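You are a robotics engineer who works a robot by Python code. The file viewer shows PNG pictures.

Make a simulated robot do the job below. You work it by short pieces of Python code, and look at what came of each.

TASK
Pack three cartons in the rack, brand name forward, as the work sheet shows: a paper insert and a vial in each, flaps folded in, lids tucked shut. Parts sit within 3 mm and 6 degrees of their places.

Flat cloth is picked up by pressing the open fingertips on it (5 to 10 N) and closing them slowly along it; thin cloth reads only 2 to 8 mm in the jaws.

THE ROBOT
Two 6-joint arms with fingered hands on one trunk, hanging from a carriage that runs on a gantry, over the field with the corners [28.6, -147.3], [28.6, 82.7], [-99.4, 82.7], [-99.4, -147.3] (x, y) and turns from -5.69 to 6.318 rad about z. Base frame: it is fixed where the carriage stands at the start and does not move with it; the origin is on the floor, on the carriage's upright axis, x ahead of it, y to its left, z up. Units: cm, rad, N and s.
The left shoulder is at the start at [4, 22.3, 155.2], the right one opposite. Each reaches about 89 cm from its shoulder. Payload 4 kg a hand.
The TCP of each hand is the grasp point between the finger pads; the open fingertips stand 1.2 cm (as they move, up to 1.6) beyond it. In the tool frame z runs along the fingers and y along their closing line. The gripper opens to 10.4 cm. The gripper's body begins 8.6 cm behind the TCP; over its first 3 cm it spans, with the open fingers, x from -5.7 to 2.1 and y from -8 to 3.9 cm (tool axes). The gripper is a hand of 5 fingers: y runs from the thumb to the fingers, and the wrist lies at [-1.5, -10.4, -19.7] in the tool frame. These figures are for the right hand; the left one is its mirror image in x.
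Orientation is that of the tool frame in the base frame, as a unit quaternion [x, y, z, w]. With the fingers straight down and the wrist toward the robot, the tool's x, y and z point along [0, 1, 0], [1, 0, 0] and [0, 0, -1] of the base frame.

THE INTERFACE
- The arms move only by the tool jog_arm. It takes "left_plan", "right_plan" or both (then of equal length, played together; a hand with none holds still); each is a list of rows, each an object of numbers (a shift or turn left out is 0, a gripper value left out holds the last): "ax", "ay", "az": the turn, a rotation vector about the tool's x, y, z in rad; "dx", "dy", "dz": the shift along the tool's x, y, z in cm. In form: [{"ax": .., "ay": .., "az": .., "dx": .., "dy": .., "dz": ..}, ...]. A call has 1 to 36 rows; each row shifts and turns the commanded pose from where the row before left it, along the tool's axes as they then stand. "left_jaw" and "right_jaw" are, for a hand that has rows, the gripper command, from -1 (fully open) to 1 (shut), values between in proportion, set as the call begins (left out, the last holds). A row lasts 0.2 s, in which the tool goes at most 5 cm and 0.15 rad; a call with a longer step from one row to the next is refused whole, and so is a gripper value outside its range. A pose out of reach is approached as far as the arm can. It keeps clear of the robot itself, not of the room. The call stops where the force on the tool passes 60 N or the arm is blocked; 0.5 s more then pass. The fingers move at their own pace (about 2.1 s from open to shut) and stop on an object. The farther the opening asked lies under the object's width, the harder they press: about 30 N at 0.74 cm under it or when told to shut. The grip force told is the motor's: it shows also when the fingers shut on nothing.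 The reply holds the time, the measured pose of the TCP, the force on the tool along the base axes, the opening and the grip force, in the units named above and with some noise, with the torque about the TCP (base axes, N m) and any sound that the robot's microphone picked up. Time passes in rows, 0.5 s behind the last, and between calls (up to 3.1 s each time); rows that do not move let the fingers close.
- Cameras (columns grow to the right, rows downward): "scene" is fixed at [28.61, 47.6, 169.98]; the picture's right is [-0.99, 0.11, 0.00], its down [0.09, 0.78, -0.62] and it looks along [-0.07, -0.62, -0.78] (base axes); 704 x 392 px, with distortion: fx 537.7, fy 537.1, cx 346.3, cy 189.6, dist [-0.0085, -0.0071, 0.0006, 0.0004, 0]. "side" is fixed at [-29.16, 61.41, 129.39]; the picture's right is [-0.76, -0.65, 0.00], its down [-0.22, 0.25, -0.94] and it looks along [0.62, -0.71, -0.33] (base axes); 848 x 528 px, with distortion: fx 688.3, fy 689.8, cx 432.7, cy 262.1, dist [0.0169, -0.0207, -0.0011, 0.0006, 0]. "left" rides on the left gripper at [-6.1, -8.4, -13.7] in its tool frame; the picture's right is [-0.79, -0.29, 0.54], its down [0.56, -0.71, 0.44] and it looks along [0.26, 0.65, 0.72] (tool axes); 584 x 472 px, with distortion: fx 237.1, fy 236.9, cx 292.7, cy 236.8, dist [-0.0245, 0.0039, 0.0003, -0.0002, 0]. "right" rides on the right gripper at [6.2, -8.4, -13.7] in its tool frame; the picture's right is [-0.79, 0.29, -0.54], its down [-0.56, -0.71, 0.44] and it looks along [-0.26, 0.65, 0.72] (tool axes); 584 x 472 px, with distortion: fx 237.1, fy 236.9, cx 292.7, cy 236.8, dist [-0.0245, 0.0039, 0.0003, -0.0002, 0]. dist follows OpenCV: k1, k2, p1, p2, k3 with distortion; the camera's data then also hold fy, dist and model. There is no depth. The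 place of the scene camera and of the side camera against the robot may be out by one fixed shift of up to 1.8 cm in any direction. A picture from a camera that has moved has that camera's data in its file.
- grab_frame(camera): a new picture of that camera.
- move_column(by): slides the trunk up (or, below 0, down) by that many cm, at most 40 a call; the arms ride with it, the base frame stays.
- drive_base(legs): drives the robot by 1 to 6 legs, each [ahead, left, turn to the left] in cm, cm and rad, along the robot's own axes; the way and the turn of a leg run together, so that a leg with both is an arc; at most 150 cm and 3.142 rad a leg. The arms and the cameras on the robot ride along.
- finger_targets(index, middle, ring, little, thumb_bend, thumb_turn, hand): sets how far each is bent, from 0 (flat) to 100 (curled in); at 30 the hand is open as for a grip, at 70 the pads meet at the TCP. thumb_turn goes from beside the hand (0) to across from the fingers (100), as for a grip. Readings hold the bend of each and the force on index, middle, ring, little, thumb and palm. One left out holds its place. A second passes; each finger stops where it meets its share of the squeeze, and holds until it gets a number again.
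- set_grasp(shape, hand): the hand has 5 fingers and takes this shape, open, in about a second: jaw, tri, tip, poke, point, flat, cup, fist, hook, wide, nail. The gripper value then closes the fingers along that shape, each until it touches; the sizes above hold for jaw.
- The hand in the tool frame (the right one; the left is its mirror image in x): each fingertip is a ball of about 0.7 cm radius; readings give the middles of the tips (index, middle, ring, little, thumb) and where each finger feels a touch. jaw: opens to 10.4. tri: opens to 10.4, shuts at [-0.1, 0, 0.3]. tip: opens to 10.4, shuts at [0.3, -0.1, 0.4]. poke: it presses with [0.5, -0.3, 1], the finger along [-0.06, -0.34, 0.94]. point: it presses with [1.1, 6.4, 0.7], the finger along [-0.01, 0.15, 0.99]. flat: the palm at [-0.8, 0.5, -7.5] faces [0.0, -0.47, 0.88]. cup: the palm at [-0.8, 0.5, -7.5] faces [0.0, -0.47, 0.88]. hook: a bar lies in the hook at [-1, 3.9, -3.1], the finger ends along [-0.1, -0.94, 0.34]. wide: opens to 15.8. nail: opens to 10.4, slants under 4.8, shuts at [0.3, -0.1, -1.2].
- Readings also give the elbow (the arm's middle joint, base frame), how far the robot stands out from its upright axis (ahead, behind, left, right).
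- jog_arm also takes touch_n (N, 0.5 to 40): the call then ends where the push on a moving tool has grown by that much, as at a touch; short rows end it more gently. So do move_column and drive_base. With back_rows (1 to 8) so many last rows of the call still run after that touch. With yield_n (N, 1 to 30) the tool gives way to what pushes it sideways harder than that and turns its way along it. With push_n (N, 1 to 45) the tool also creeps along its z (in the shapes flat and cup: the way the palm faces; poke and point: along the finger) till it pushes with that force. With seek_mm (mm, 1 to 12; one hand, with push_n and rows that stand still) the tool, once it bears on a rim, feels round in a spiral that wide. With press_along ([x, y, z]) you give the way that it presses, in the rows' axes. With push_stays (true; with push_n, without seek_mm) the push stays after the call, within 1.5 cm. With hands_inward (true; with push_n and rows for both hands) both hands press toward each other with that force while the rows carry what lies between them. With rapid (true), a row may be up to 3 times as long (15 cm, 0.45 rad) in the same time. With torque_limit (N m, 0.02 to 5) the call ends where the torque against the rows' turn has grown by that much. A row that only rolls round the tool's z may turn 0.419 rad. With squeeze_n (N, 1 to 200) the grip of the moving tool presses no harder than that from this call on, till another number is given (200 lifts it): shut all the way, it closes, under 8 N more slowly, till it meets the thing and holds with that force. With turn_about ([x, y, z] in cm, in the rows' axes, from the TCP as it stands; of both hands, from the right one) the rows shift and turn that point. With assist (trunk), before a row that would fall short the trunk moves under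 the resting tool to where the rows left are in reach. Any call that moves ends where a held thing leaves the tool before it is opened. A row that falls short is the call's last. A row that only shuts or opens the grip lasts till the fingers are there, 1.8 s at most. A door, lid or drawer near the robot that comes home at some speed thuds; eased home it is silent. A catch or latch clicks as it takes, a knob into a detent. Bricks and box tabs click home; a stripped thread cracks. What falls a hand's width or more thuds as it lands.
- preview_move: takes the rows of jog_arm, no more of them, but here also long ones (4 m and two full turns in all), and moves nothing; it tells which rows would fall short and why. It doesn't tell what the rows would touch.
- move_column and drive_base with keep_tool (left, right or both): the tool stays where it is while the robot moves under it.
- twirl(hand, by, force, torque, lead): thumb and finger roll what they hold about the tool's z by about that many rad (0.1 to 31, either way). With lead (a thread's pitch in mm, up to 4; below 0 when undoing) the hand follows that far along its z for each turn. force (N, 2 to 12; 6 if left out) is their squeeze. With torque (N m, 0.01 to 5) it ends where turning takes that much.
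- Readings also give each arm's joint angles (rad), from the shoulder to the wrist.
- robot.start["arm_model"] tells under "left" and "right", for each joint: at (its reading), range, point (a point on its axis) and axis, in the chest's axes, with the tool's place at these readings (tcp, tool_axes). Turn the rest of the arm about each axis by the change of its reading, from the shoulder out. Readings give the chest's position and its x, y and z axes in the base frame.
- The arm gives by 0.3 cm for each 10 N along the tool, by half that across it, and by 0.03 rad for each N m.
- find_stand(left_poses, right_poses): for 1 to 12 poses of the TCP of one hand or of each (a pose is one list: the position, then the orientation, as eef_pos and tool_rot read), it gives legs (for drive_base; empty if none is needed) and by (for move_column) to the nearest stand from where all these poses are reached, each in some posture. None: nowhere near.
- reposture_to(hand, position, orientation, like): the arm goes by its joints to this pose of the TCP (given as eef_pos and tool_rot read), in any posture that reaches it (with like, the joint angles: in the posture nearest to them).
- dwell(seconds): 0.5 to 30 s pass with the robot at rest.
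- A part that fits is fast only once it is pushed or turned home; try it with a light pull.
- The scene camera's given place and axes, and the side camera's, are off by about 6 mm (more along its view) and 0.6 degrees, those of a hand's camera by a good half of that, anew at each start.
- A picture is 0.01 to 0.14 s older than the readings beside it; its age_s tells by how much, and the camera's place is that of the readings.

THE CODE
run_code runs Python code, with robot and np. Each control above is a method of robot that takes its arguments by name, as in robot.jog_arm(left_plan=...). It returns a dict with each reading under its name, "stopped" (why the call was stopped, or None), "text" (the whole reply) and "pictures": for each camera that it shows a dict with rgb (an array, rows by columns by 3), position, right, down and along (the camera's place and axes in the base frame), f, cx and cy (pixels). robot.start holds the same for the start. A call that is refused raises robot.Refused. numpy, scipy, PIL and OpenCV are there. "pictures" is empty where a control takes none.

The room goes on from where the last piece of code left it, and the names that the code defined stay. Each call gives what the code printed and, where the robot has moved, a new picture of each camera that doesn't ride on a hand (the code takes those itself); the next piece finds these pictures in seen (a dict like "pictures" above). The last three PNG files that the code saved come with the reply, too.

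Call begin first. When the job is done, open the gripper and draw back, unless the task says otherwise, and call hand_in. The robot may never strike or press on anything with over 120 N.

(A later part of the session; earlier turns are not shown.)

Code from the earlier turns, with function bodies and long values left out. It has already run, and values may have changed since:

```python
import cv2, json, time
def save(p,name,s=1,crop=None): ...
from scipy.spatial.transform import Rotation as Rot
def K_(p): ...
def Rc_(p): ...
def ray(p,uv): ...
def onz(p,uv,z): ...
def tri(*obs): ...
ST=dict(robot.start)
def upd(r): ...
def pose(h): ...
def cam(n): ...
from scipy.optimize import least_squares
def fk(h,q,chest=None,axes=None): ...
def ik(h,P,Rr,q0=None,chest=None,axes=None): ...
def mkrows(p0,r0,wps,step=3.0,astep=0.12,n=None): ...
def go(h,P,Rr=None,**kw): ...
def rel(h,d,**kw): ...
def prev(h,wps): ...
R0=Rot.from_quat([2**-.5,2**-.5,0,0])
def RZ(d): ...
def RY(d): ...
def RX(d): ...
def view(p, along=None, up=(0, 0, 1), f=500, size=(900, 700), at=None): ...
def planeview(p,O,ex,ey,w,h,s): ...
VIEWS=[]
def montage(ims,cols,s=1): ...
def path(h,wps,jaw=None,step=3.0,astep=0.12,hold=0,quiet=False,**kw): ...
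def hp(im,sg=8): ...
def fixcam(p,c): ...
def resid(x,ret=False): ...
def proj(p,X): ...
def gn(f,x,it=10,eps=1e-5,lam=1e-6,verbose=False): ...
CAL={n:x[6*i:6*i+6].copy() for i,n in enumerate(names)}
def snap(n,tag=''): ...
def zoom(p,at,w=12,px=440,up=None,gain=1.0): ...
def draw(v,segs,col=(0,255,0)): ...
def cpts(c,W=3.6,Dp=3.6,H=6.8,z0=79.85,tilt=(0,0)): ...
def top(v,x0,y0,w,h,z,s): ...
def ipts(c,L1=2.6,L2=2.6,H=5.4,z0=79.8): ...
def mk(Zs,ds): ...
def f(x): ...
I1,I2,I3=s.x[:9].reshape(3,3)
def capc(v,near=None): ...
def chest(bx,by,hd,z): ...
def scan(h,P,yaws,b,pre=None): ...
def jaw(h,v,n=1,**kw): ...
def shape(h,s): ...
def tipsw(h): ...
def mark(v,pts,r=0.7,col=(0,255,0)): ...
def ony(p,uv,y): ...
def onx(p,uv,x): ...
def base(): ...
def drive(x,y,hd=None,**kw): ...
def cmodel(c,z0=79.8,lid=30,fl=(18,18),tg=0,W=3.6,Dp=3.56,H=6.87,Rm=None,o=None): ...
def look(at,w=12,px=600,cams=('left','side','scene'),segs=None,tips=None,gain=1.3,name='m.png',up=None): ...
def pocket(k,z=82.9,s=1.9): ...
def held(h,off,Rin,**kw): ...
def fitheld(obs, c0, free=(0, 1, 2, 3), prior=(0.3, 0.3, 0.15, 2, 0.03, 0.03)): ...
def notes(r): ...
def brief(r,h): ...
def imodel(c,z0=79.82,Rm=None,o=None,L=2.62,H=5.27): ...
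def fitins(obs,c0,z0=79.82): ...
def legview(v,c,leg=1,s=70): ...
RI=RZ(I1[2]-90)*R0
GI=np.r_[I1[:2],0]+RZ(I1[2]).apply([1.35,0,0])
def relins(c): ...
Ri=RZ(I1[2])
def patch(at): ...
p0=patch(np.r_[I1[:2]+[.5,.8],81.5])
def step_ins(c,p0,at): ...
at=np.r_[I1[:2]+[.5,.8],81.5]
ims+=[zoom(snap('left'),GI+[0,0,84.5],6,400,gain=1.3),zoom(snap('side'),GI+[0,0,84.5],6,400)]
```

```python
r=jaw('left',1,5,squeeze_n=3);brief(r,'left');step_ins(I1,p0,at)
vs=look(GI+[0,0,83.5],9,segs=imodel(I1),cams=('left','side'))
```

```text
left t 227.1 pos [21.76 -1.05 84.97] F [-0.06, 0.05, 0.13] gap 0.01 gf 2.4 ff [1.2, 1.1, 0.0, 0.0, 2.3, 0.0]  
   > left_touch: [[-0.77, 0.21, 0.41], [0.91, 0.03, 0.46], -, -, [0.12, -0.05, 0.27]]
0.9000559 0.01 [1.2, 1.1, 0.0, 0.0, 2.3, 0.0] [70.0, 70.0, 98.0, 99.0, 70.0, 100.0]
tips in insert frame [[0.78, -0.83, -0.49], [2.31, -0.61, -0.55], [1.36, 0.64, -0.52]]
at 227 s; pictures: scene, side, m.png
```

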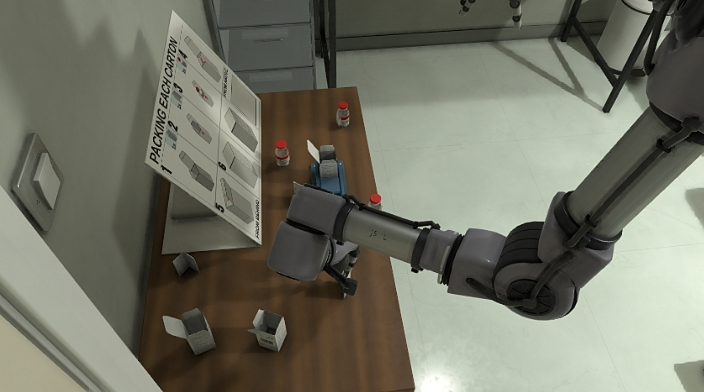

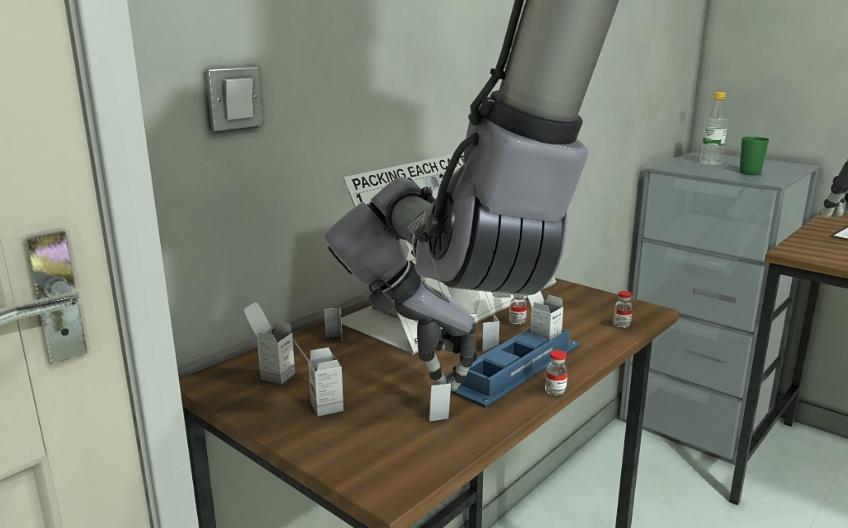

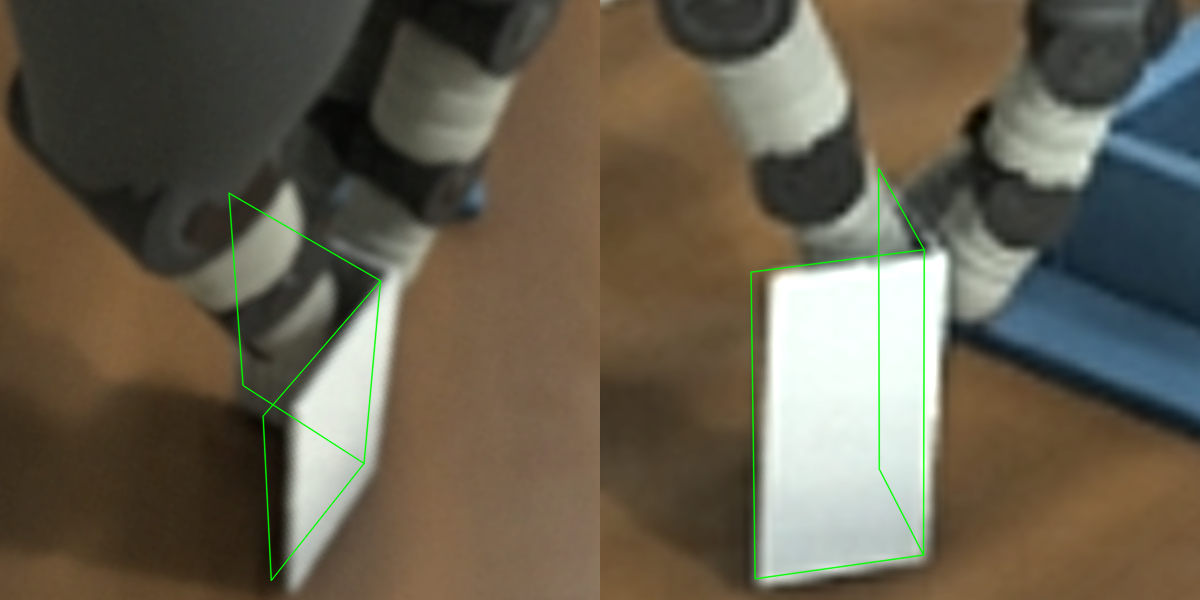

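```python
r=rel('left',[0,0,2],step=0.4);r=rel('left',[0,0,4],step=1,hold=2)
p,q=pose('left')
vs=look(p+[-.3,.6,-2.5],8,cams=('left','side','scene'),gain=1.2)
```

```text
left t 229.1 pos [21.93 -1.12 86.75] F [-0.3, -0.5, -0.3] gap 0.01 gf 3.0 ff [1.1, 1.1, 0.0, 0.1, 2.3, 0.1]  
   > left_touch: [[-0.72, 0.21, 0.41], [0.86, 0.01, 0.45], -, -, [0.05, 0.02, 0.3]]
left t 230.4 pos [21.87 -1.01 90.93] F [-0.07, 0.44, 0.17] gap 0.01 gf 3.0 ff [1.2, 1.1, 0.1, 0.1, 2.3, 0.1]  
   > left_touch: [[-0.74, 0.16, 0.34], [0.86, -0.07, 0.3], -, -, [0.09, 0.02, 0.32]]
at 230 s; pictures: scene, side, m.png
```

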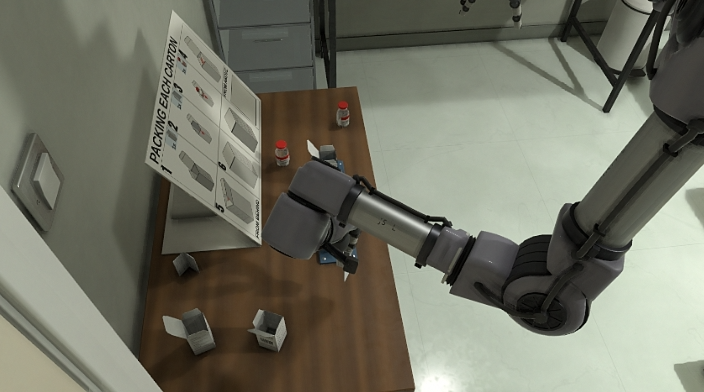

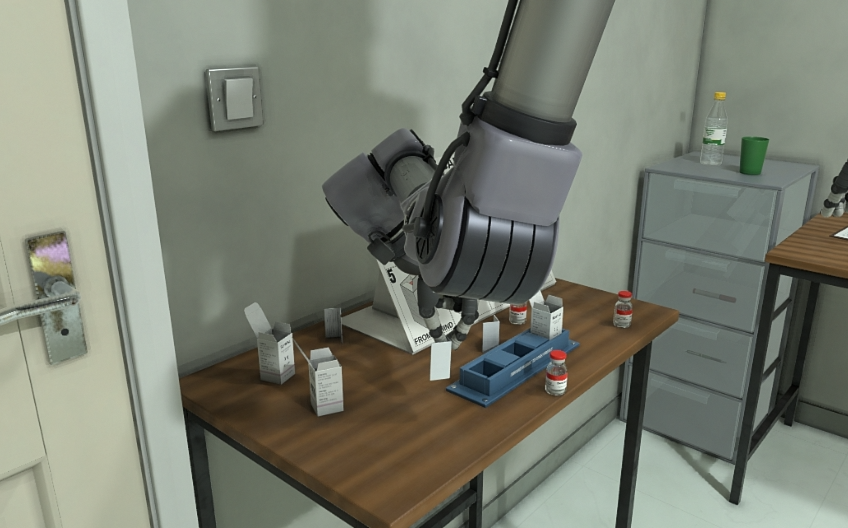

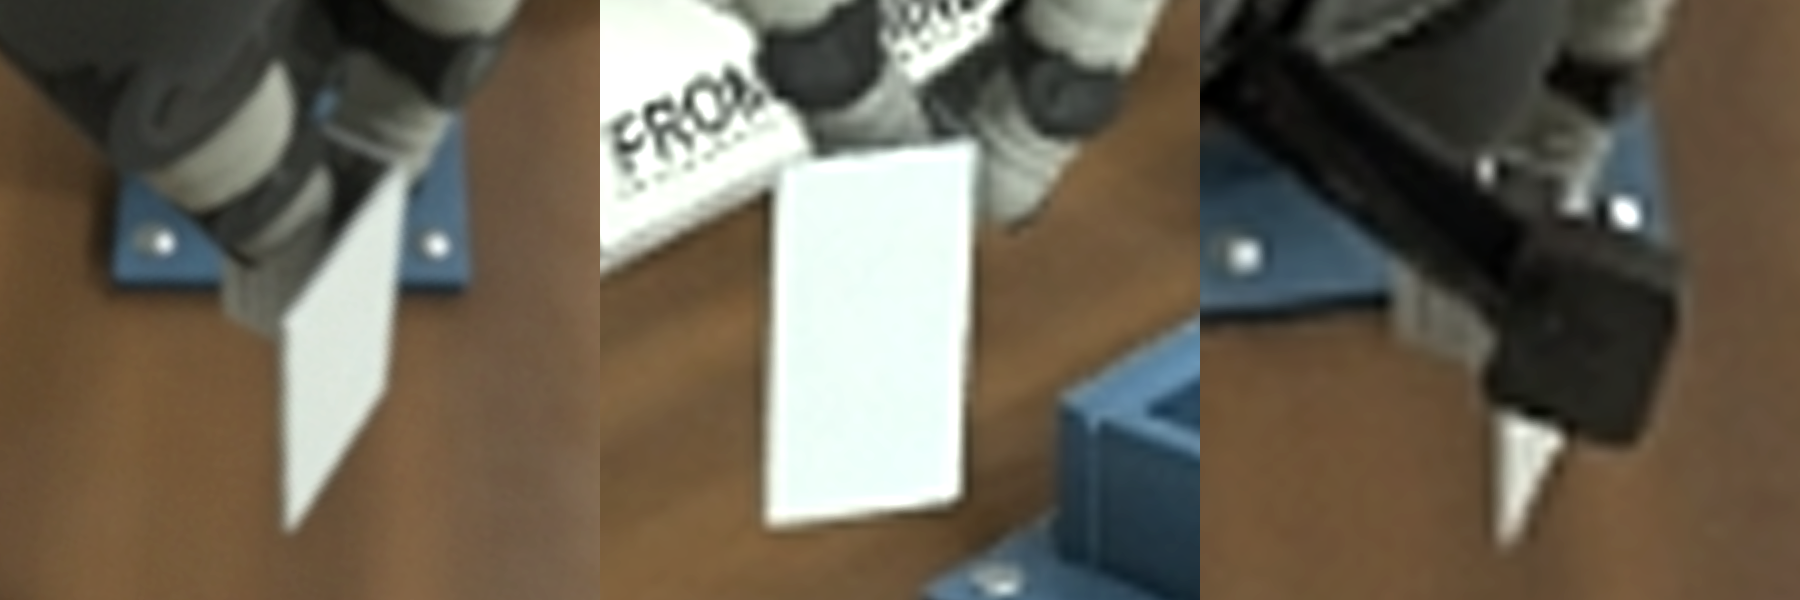

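```python
CO={}
for h in('left','right'):
    vv=[v for v in VIEWS if v['name']==h and 'tcp' in v]
    vv=[fixcam(v,CAL[h]) if v['tag'] in('cal',) else v for v in vv if v['tag']=='cal' or VIEWS.index(v)>26] if False else [fixcam(v,CAL[h]) if i<25 else v for i,v in enumerate(VIEWS) if v['name']==h]
    o=np.array([v['tcp'][1].inv().apply(v['position']-v['tcp'][0]) for v in vv]);rr=Rot.from_matrix([v['tcp'][1].inv().as_matrix()@Rc_(v) for v in vv]);m=rr.mean()
    CO[h]=(o.mean(0),m);print(h,len(vv),o.mean(0),o.std(0),np.degrees((m.inv()*rr).as_rotvec().std(0)))
def camtcp(v):
    h=v['name'];q=Rot.from_matrix(Rc_(v))*CO[h][1].inv();return v['position']-q.apply(CO[h][0]),q
def best(h):
    v=snap(h);p,q=camtcp(v);p2,q2=pose(h);return 0.7*p+0.3*p2,q*Rot.from_rotvec(0.3*(q.inv()*q2).as_rotvec())
def fit6(obs,o0,R0_,pts,prior=(1,1,1,.2,.2,.2)):
    def f(x):
        Rm=Rot.from_rotvec(x[3:])*R0_
        out=[]
        for v,n,uv in obs:
            X=o0+x[:3]+Rm.apply(pts[n]);out.append((proj(v,X)-uv)/v['f']*np.linalg.norm(X-v['position'])/0.05)
        return np.r_[np.concatenate(out),x/np.array(prior)]
    s=least_squares(f,np.zeros(6),loss='soft_l1');Rm=Rot.from_rotvec(s.x[3:])*R0_
    print('fit',o0+s.x[:3],Rm.as_euler('ZYX',degrees=True),'res',np.abs(s.fun[:-6]).mean()*.05);return o0+s.x[:3],Rm
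IP=ipts([0,0,0],2.62,2.62,5.27,0)
pb,qb=best('left')
oi,Rii=fit6(mk(vs,[{'ct':(403,167),'cb':(384,390),'2t':(285,320),'2b':(288,533),'1b':(223,312)},{'ct':(372,143),'cb':(358,500),'2t':(179,166),'2b':(168,524)},{'2b':(303,550),'1b':(195,330)}]),np.r_[I1[:2],85.8],RZ(I1[2]),IP)
offI=qb.inv().apply(oi-pb);RinI=qb.inv()*Rii;print(offI,RinI.as_euler('xyz',degrees=True))
save(montage([draw(v,imodel(None,Rm=Rii,o=oi)) for v in vs],3),'m.png')
```

```text
left 53 [ -6.29  -8.41 -13.63] [0.11 0.11 0.09] [0.07 0.08 0.08]
right 13 [  6.22  -8.7  -13.47] [0.11 0.1  0.07] [0.05 0.1  0.1 ]
fit [20.5  -0.37 85.82] [-29.89   0.05   2.19] res 0.05770106087701078
[-1.46  0.04  5.06] [-177.66   -0.05   -5.57]
at 230 s; pictures: m.png
```

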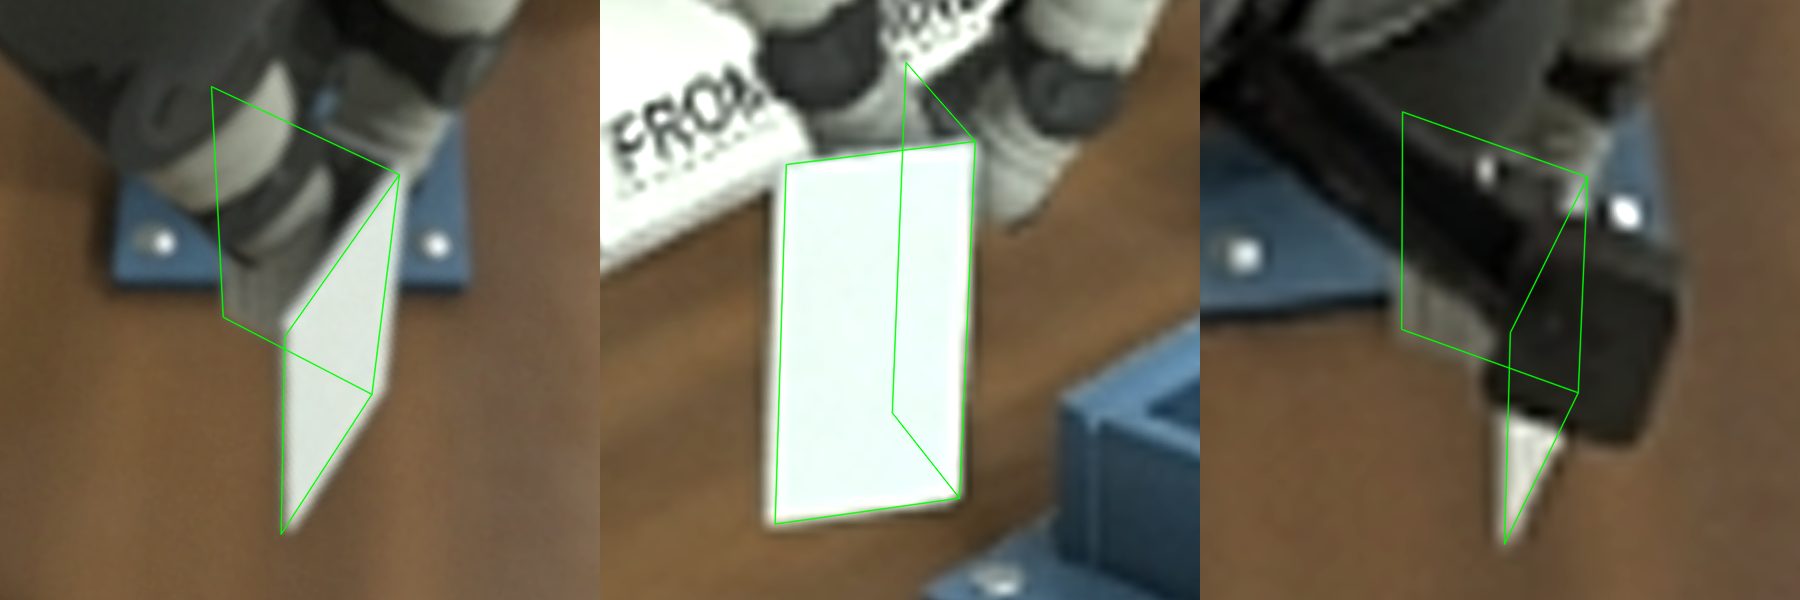

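```python
r=path('left',[([22,0,98],RI),([22,2,104],RZ(-35)*R0)],step=2,astep=.1)
drive(-36,2,0)
r=go('left',[3,28,111],RZ(-5)*R0,step=2,astep=.1,hold=2)
def avg(c,n=6):
    ps=[]
    for i in range(n):
        ps.append(snap(c));VIEWS.pop()
        if i<n-1: upd(robot.dwell(seconds=0.5))
    p=dict(ps[-1]);p['rgb']=np.mean([q['rgb'].astype(float) for q in ps],0).round().astype(np.uint8);return p
p,q=pose('left');REF1=avg('side',3);REF1at=p+q.apply(offI)+[-.8,0,2.6]
z=zoom(REF1,REF1at,8,800);save(z,'m.png');REF1z=z
```

```text
left t 235.1 pos [ 21.92   1.88 104.01] F [0.0, -0.4, -0.2] gap 0.01 gf 3.1 ff [1.2, 1.1, 0.0, 0.1, 2.2, 0.0]  
   > left_touch: [[-0.7, 0.16, 0.25], [0.89, -0.11, 0.33], -, -, [0.19, -0.04, 0.31]]
base [-36.1    1.81   0.14] None ['left_touch: [[-0.66, 0.13, 0.26], [0.85, 0.02, 0.33], -, -, [0.04, 0.03, 0.26]]']
left t 239.3 pos [  3.03  27.97 111.11] F [0.11, -0.01, 0.28] gap 0.01 gf 3.2 ff [1.2, 1.0, 0.0, 0.1, 2.1, 0.1]  
   > left_touch: [[-0.7, 0.21, 0.21], [0.9, -0.07, 0.32], -, -, [0.1, 0.05, 0.3]]
at 240 s; pictures: scene, side, m.png
```

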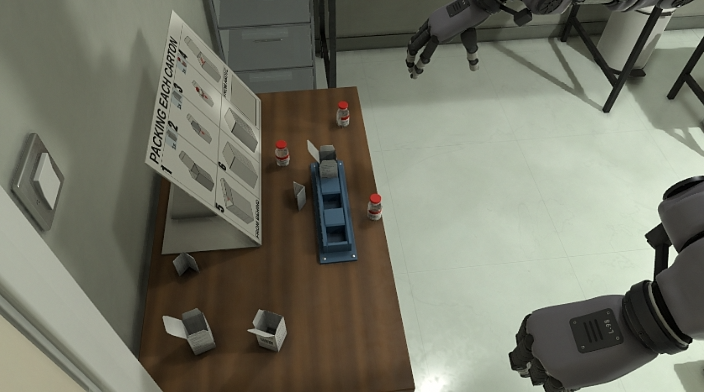

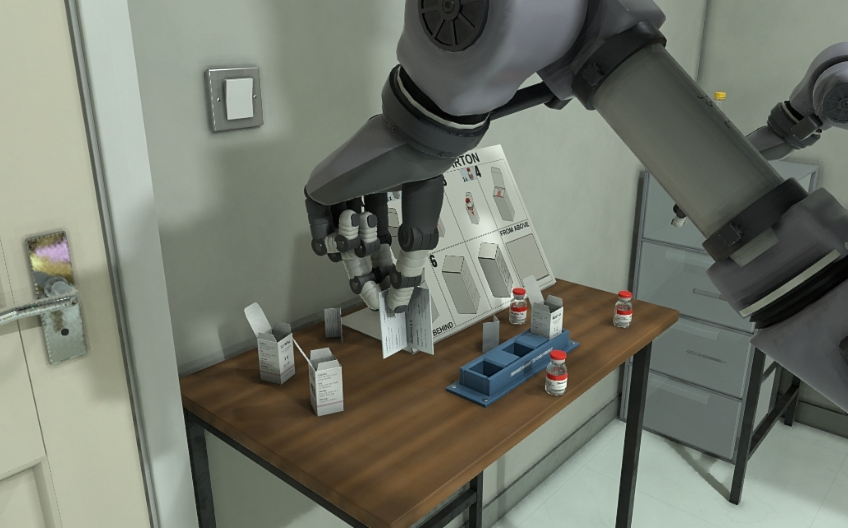

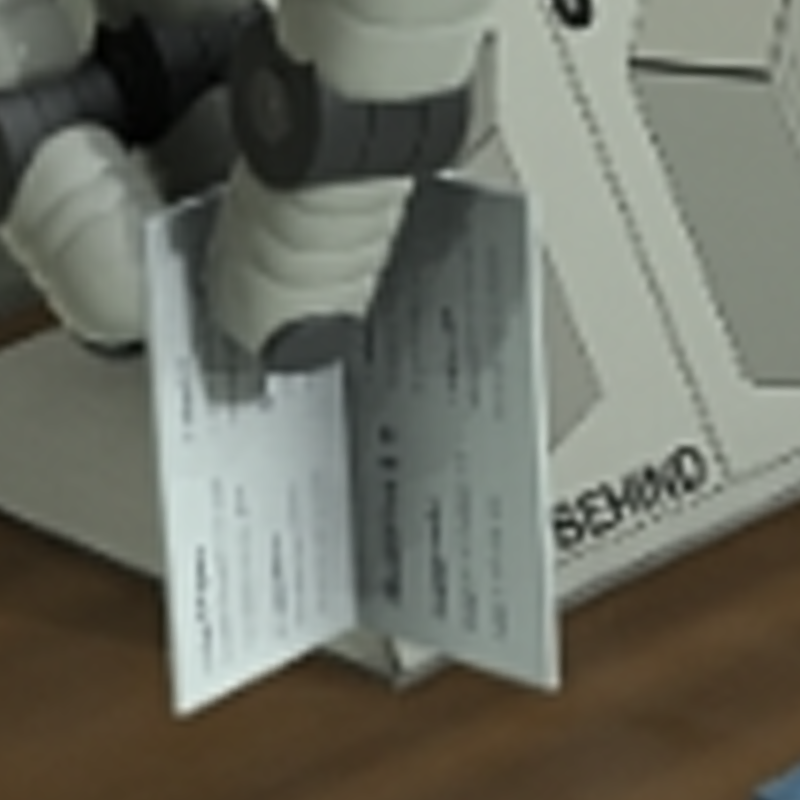

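```python
r=go('left',[4,30,103],R0,step=2)
drive(-20,-63,0)
KA=np.array([22.0,-26.42]);ZT=87.15
def inspose(corner,zb,yaw=180):
    Rh=RZ(yaw)*RinI.inv();return np.r_[corner,zb]-Rh.apply(offI),Rh
P1,Rh=inspose(KA+[1.2,1.2],93);P2,_=inspose(KA+[1.2,1.2],89.2)
r=path('left',[(P1,Rh),(P2,Rh)],step=2,astep=.1,hold=2);print(ST['left_joint angles'])
def heldI():
    p,q=best('left');return p+q.apply(offI),q*RinI
oi,Rii=heldI();print(oi,Rii.as_euler('ZYX',degrees=True))
vs=look(np.r_[KA+[.5,.5],89.5],11,segs=imodel(None,Rm=Rii,o=oi)+cmodel([*KA,0],z0=80.27,fl=(8,15)))
```

```text
left t 241.7 pos [  3.93  30.24 102.93] F [0.0, 0.4, -0.4] gap 0.01 gf 2.8 ff [1.3, 1.0, 0.1, 0.0, 2.2, 0.1]  
   > left_touch: [[-0.68, 0.21, 0.33], [0.88, -0.01, 0.35], -, -, [0.08, -0.04, 0.34]]
base [-20.46 -64.47  -0.49] None ['left_touch: [[-0.68, 0.25, 0.26], [0.91, -0.02, 0.25], -, -, [0.04, -0.01, 0.26]]']
left t 250.3 pos [ 21.59 -25.18  94.34] F [-0.05, 0.03, -0.25] gap 0.01 gf 3.1 ff [1.1, 1.0, 0.0, 0.0, 2.3, 0.0]  
   > left_touch: [[-0.72, 0.22, 0.25], [0.88, 0.01, 0.39], -, -, [0.05, 0.04, 0.22]]
[0.044, 0.037, 0.0, 1.513, -0.648, -1.506, 1.506]
[ 22.97 -25.09  89.26] [-179.9     0.02    0.07]
at 250 s; pictures: scene, side, m.png
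```

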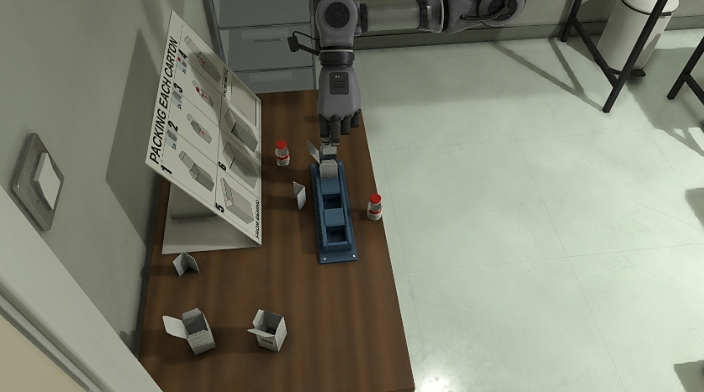

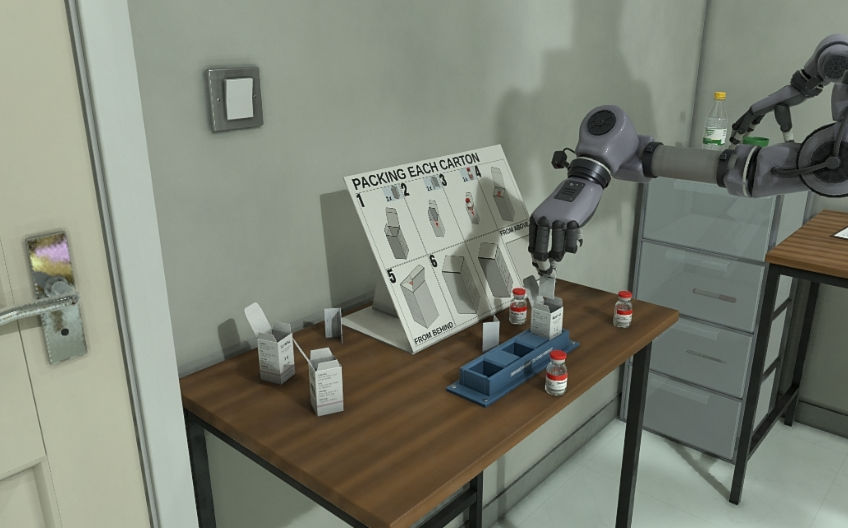

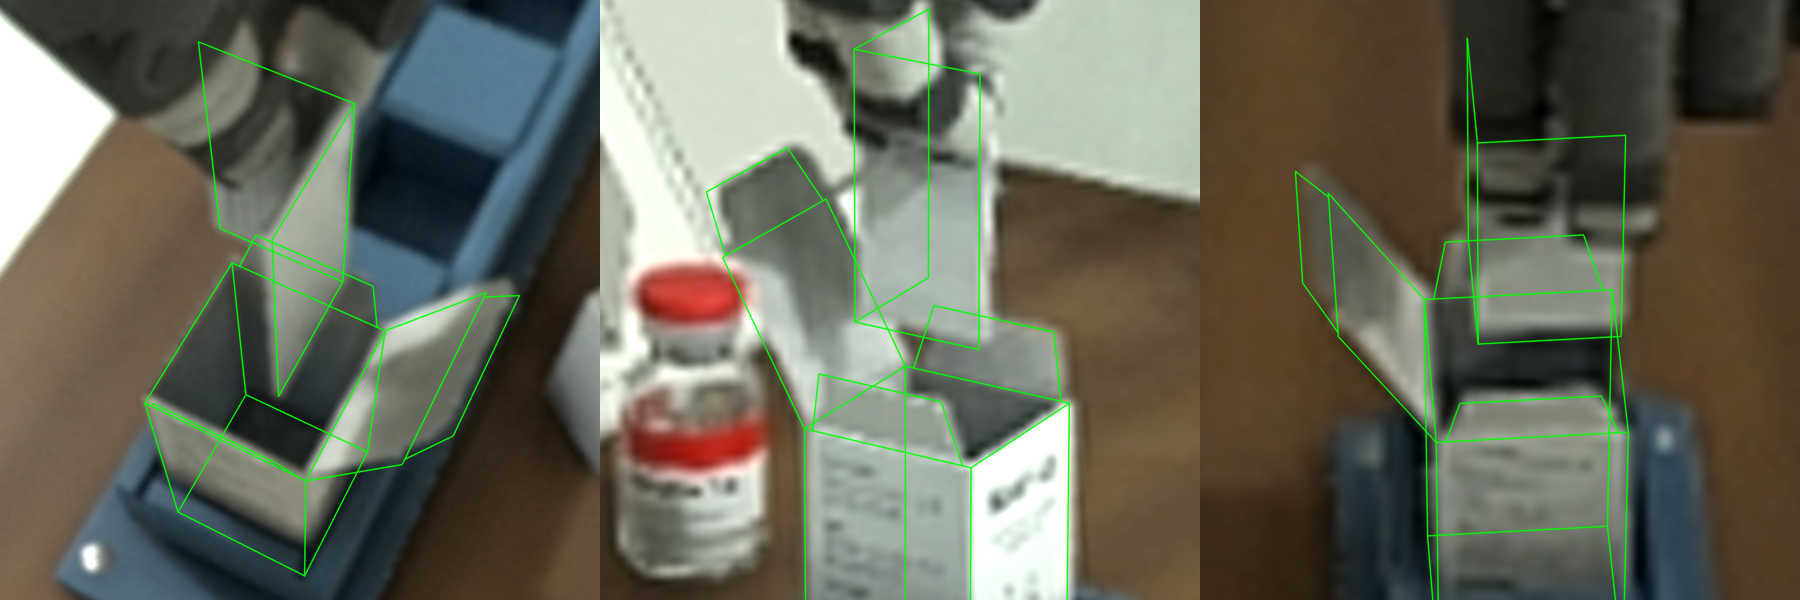

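```python
r=rel('left',[0.33,-0.12,-1.2],step=0.4,hold=1)
oi,Rii=heldI();print(oi)
r=rel('left',[0,0,-1.7],step=0.3,hold=2)
oi,Rii=heldI();print(oi,Rii.as_euler('ZYX',degrees=True))
vs=look(np.r_[KA+[.5,.5],88],8)
save(montage([draw(v,imodel(None,Rm=Rii,o=oi)+cmodel([*KA,0],z0=80.27,fl=(8,15))) for v in vs],3),'m2.png')
```

```text
left t 251.4 pos [ 21.97 -25.24  93.07] F [0.3, -0.4, -0.8] gap 0.01 gf 3.2 ff [1.2, 0.9, 0.1, 0.0, 2.1, 0.0]  
   > left_touch: [[-0.69, 0.24, 0.21], [0.84, 0.05, 0.28], -, -, [0.11, -0.06, 0.34]]
[ 23.48 -25.14  88.09]
left t 253.1 pos [ 22.05 -25.34  91.5 ] F [0.1, -0.13, -0.06] gap 0.01 gf 2.4 ff [1.3, 1.0, 0.0, 0.0, 2.2, 0.1]  
   > left_touch: [[-0.65, 0.24, 0.2], [0.87, -0.01, 0.31], -, -, [0.13, 0.01, 0.24]]
[ 23.46 -25.26  86.45] [-179.93    0.05    0.04]
at 253 s; pictures: scene, side, m.png, m2.png
```

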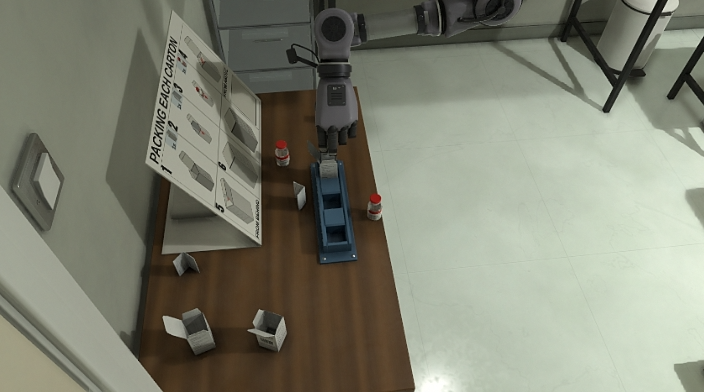

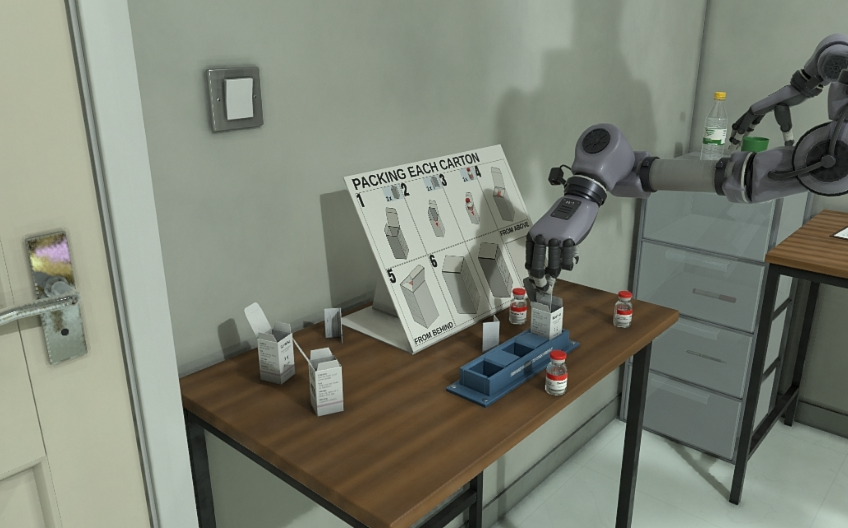

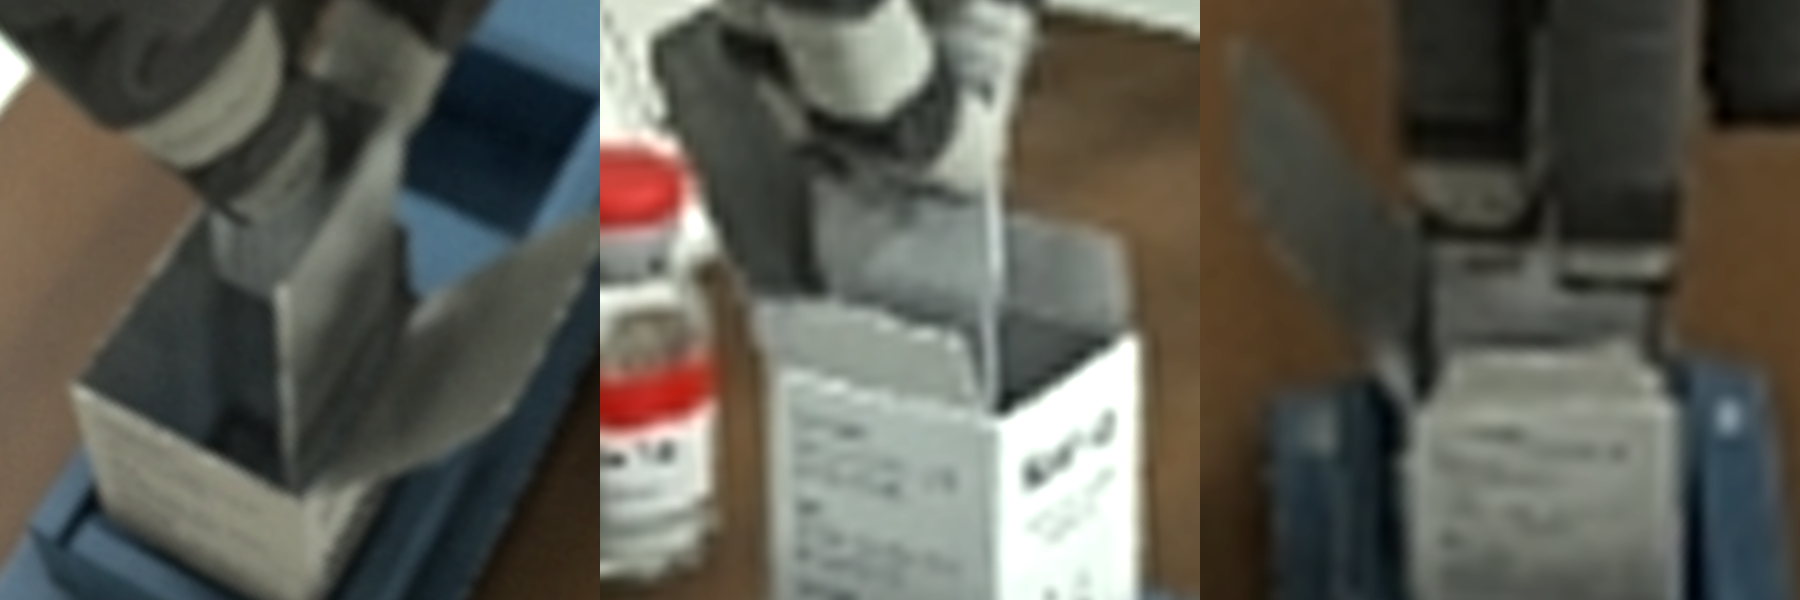

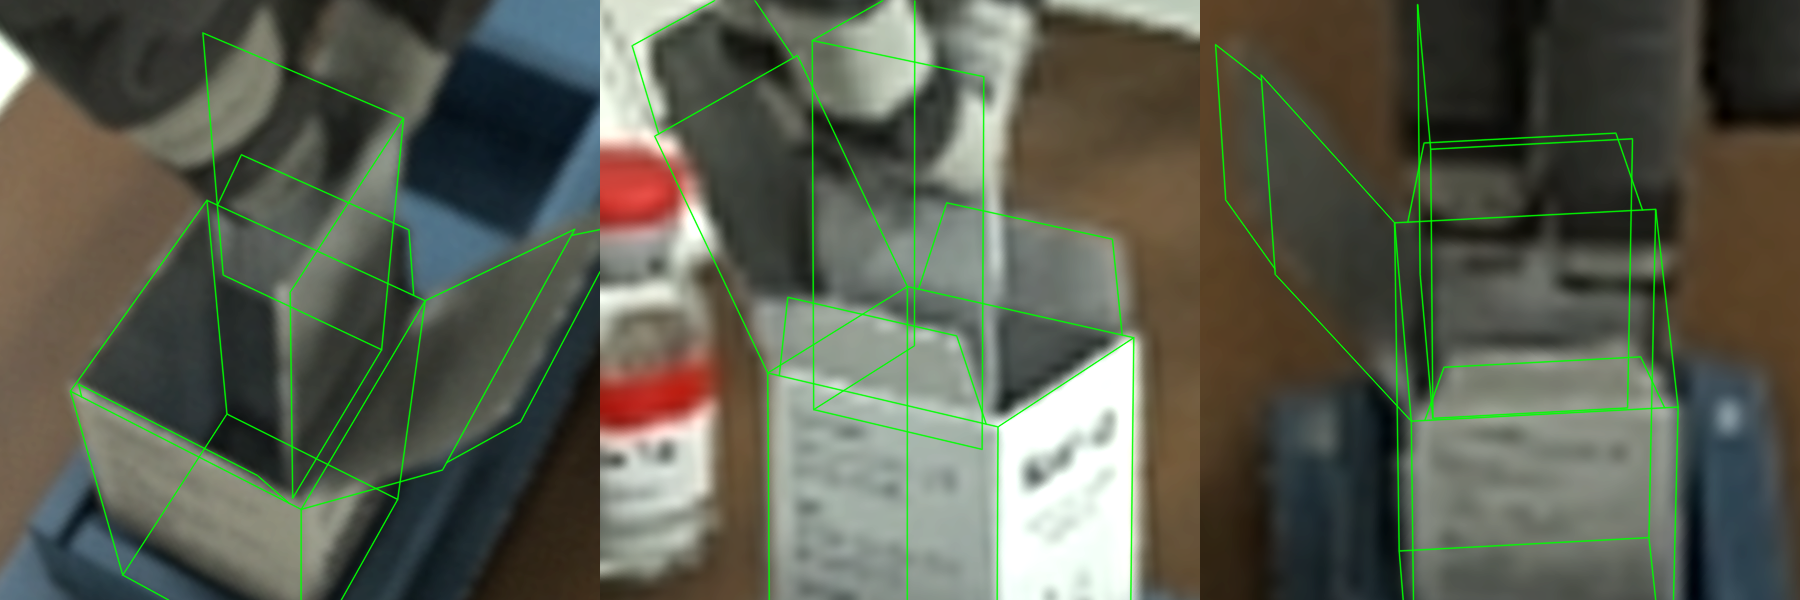

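```python
r=rel('left',[0.1,0.2,-1.85],step=0.3,hold=1)
r=rel('left',[0.12,0.17,0],step=0.1,hold=2)
oi,Rii=heldI();print(oi,Rii.as_euler('ZYX',degrees=True),tipsw('left')[[0,1,4]])
vs=look(np.r_[KA+[.5,.5],88],8)
save(montage([draw(v,imodel(None,Rm=Rii,o=oi)+cmodel([*KA,0],z0=80.27,fl=(8,15))) for v in vs],3),'m2.png')
```

```text
left t 254.9 pos [ 22.14 -24.93  89.6 ] F [0.4, 0.5, 1.5] gap 0.01 gf 2.7 ff [2.9, 1.1, 0.1, 0.1, 2.1, 0.0]  
   > left_touch: [[-0.9, 0.52, 0.84], [1.02, 0.05, 0.46], -, -, [0.12, -0.06, 0.27]]
left t 256.2 pos [ 22.32 -24.91  89.59] F [-0.77, 0.82, 2.81] gap 0.01 gf 3.3 ff [3.9, 1.2, 0.1, 0.0, 2.1, 0.1]  
   > left_touch: [[-0.87, 0.66, 1.03], [0.99, 0.11, 0.58], -, -, [0.18, -0.01, 0.33]]
[ 23.67 -24.81  84.51] [-179.88    0.02   -0.09] [[ 22.99 -24.14  89.25]
 [ 21.43 -24.19  89.19]
 [ 22.15 -25.63  89.33]]
at 256 s; pictures: scene, side, m.png, m2.png
```

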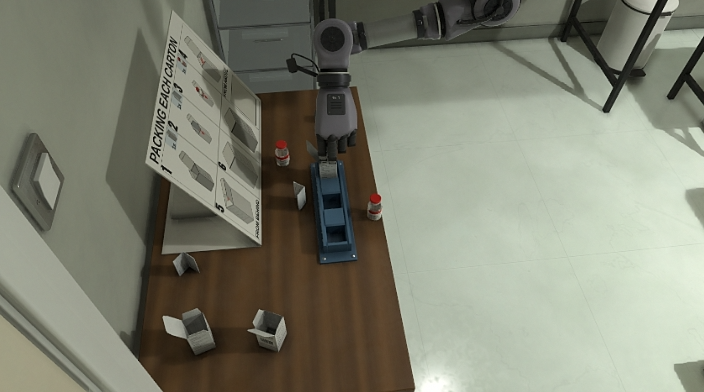

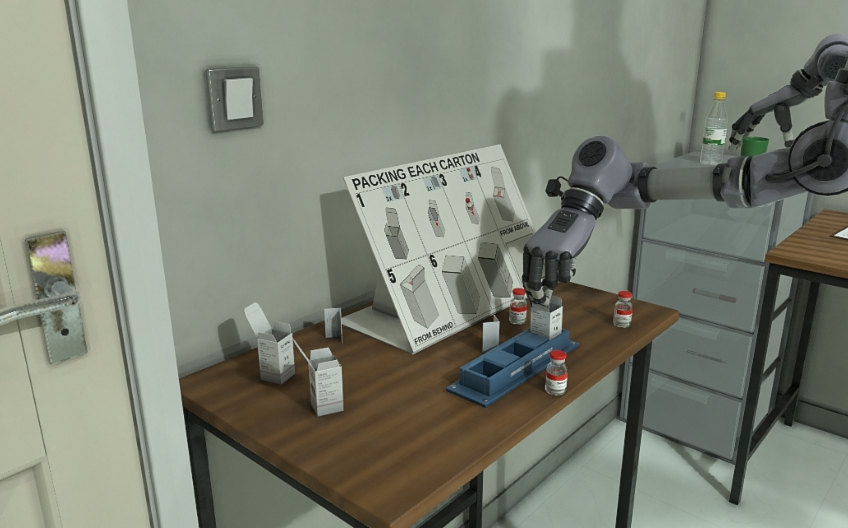

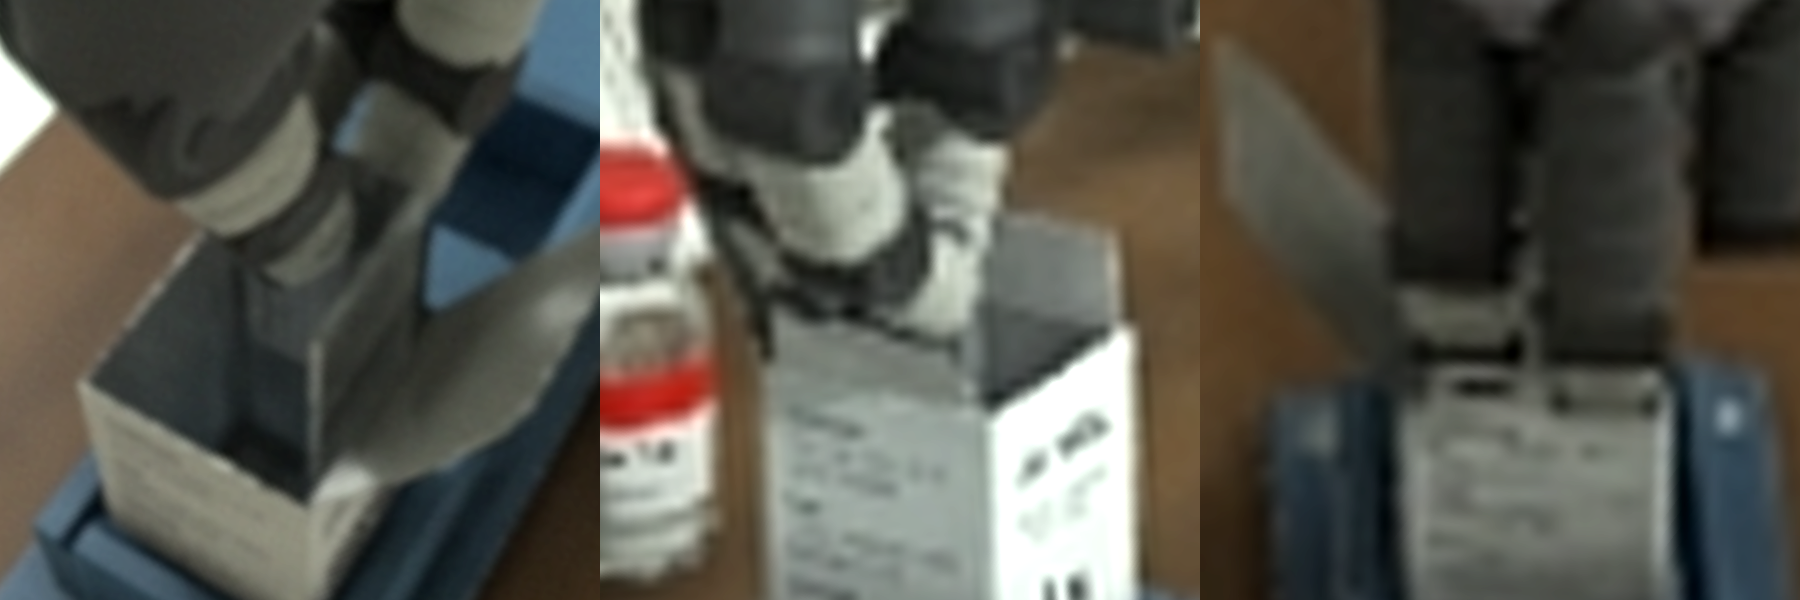

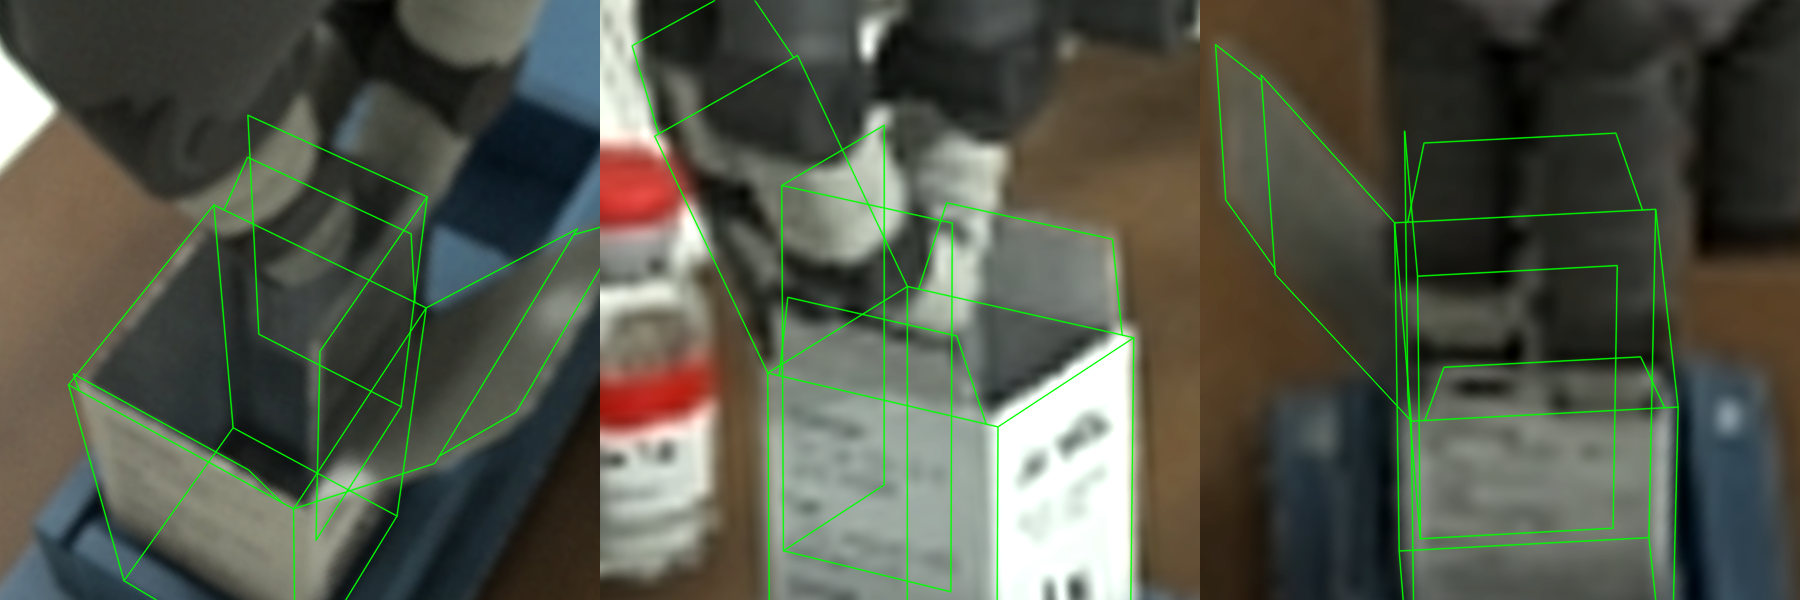

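```python
r=rel('left',[-0.03,0,0.35],step=0.2,hold=3)
oi,Rii=heldI();print(oi,Rii.as_euler('ZYX',degrees=True),tipsw('left')[[0,1,4]])
vs=look(np.r_[KA+[.5,.5],88],8)
```

```text
left t 257.5 pos [ 22.24 -24.79  89.69] F [-0.32, 0.07, -0.07] gap 0.01 gf 3.6 ff [1.1, 1.1, 0.1, 0.0, 2.0, 0.0]  
   > left_touch: [[-0.74, 0.22, 0.32], [0.85, 0.04, 0.27], -, -, [0.1, 0.01, 0.28]]
[ 23.56 -24.8   84.66] [-179.86    0.04    0.  ] [[ 22.9  -24.17  89.31]
 [ 21.35 -24.06  89.29]
 [ 22.07 -25.51  89.43]]
at 258 s; pictures: scene, side, m.png
```

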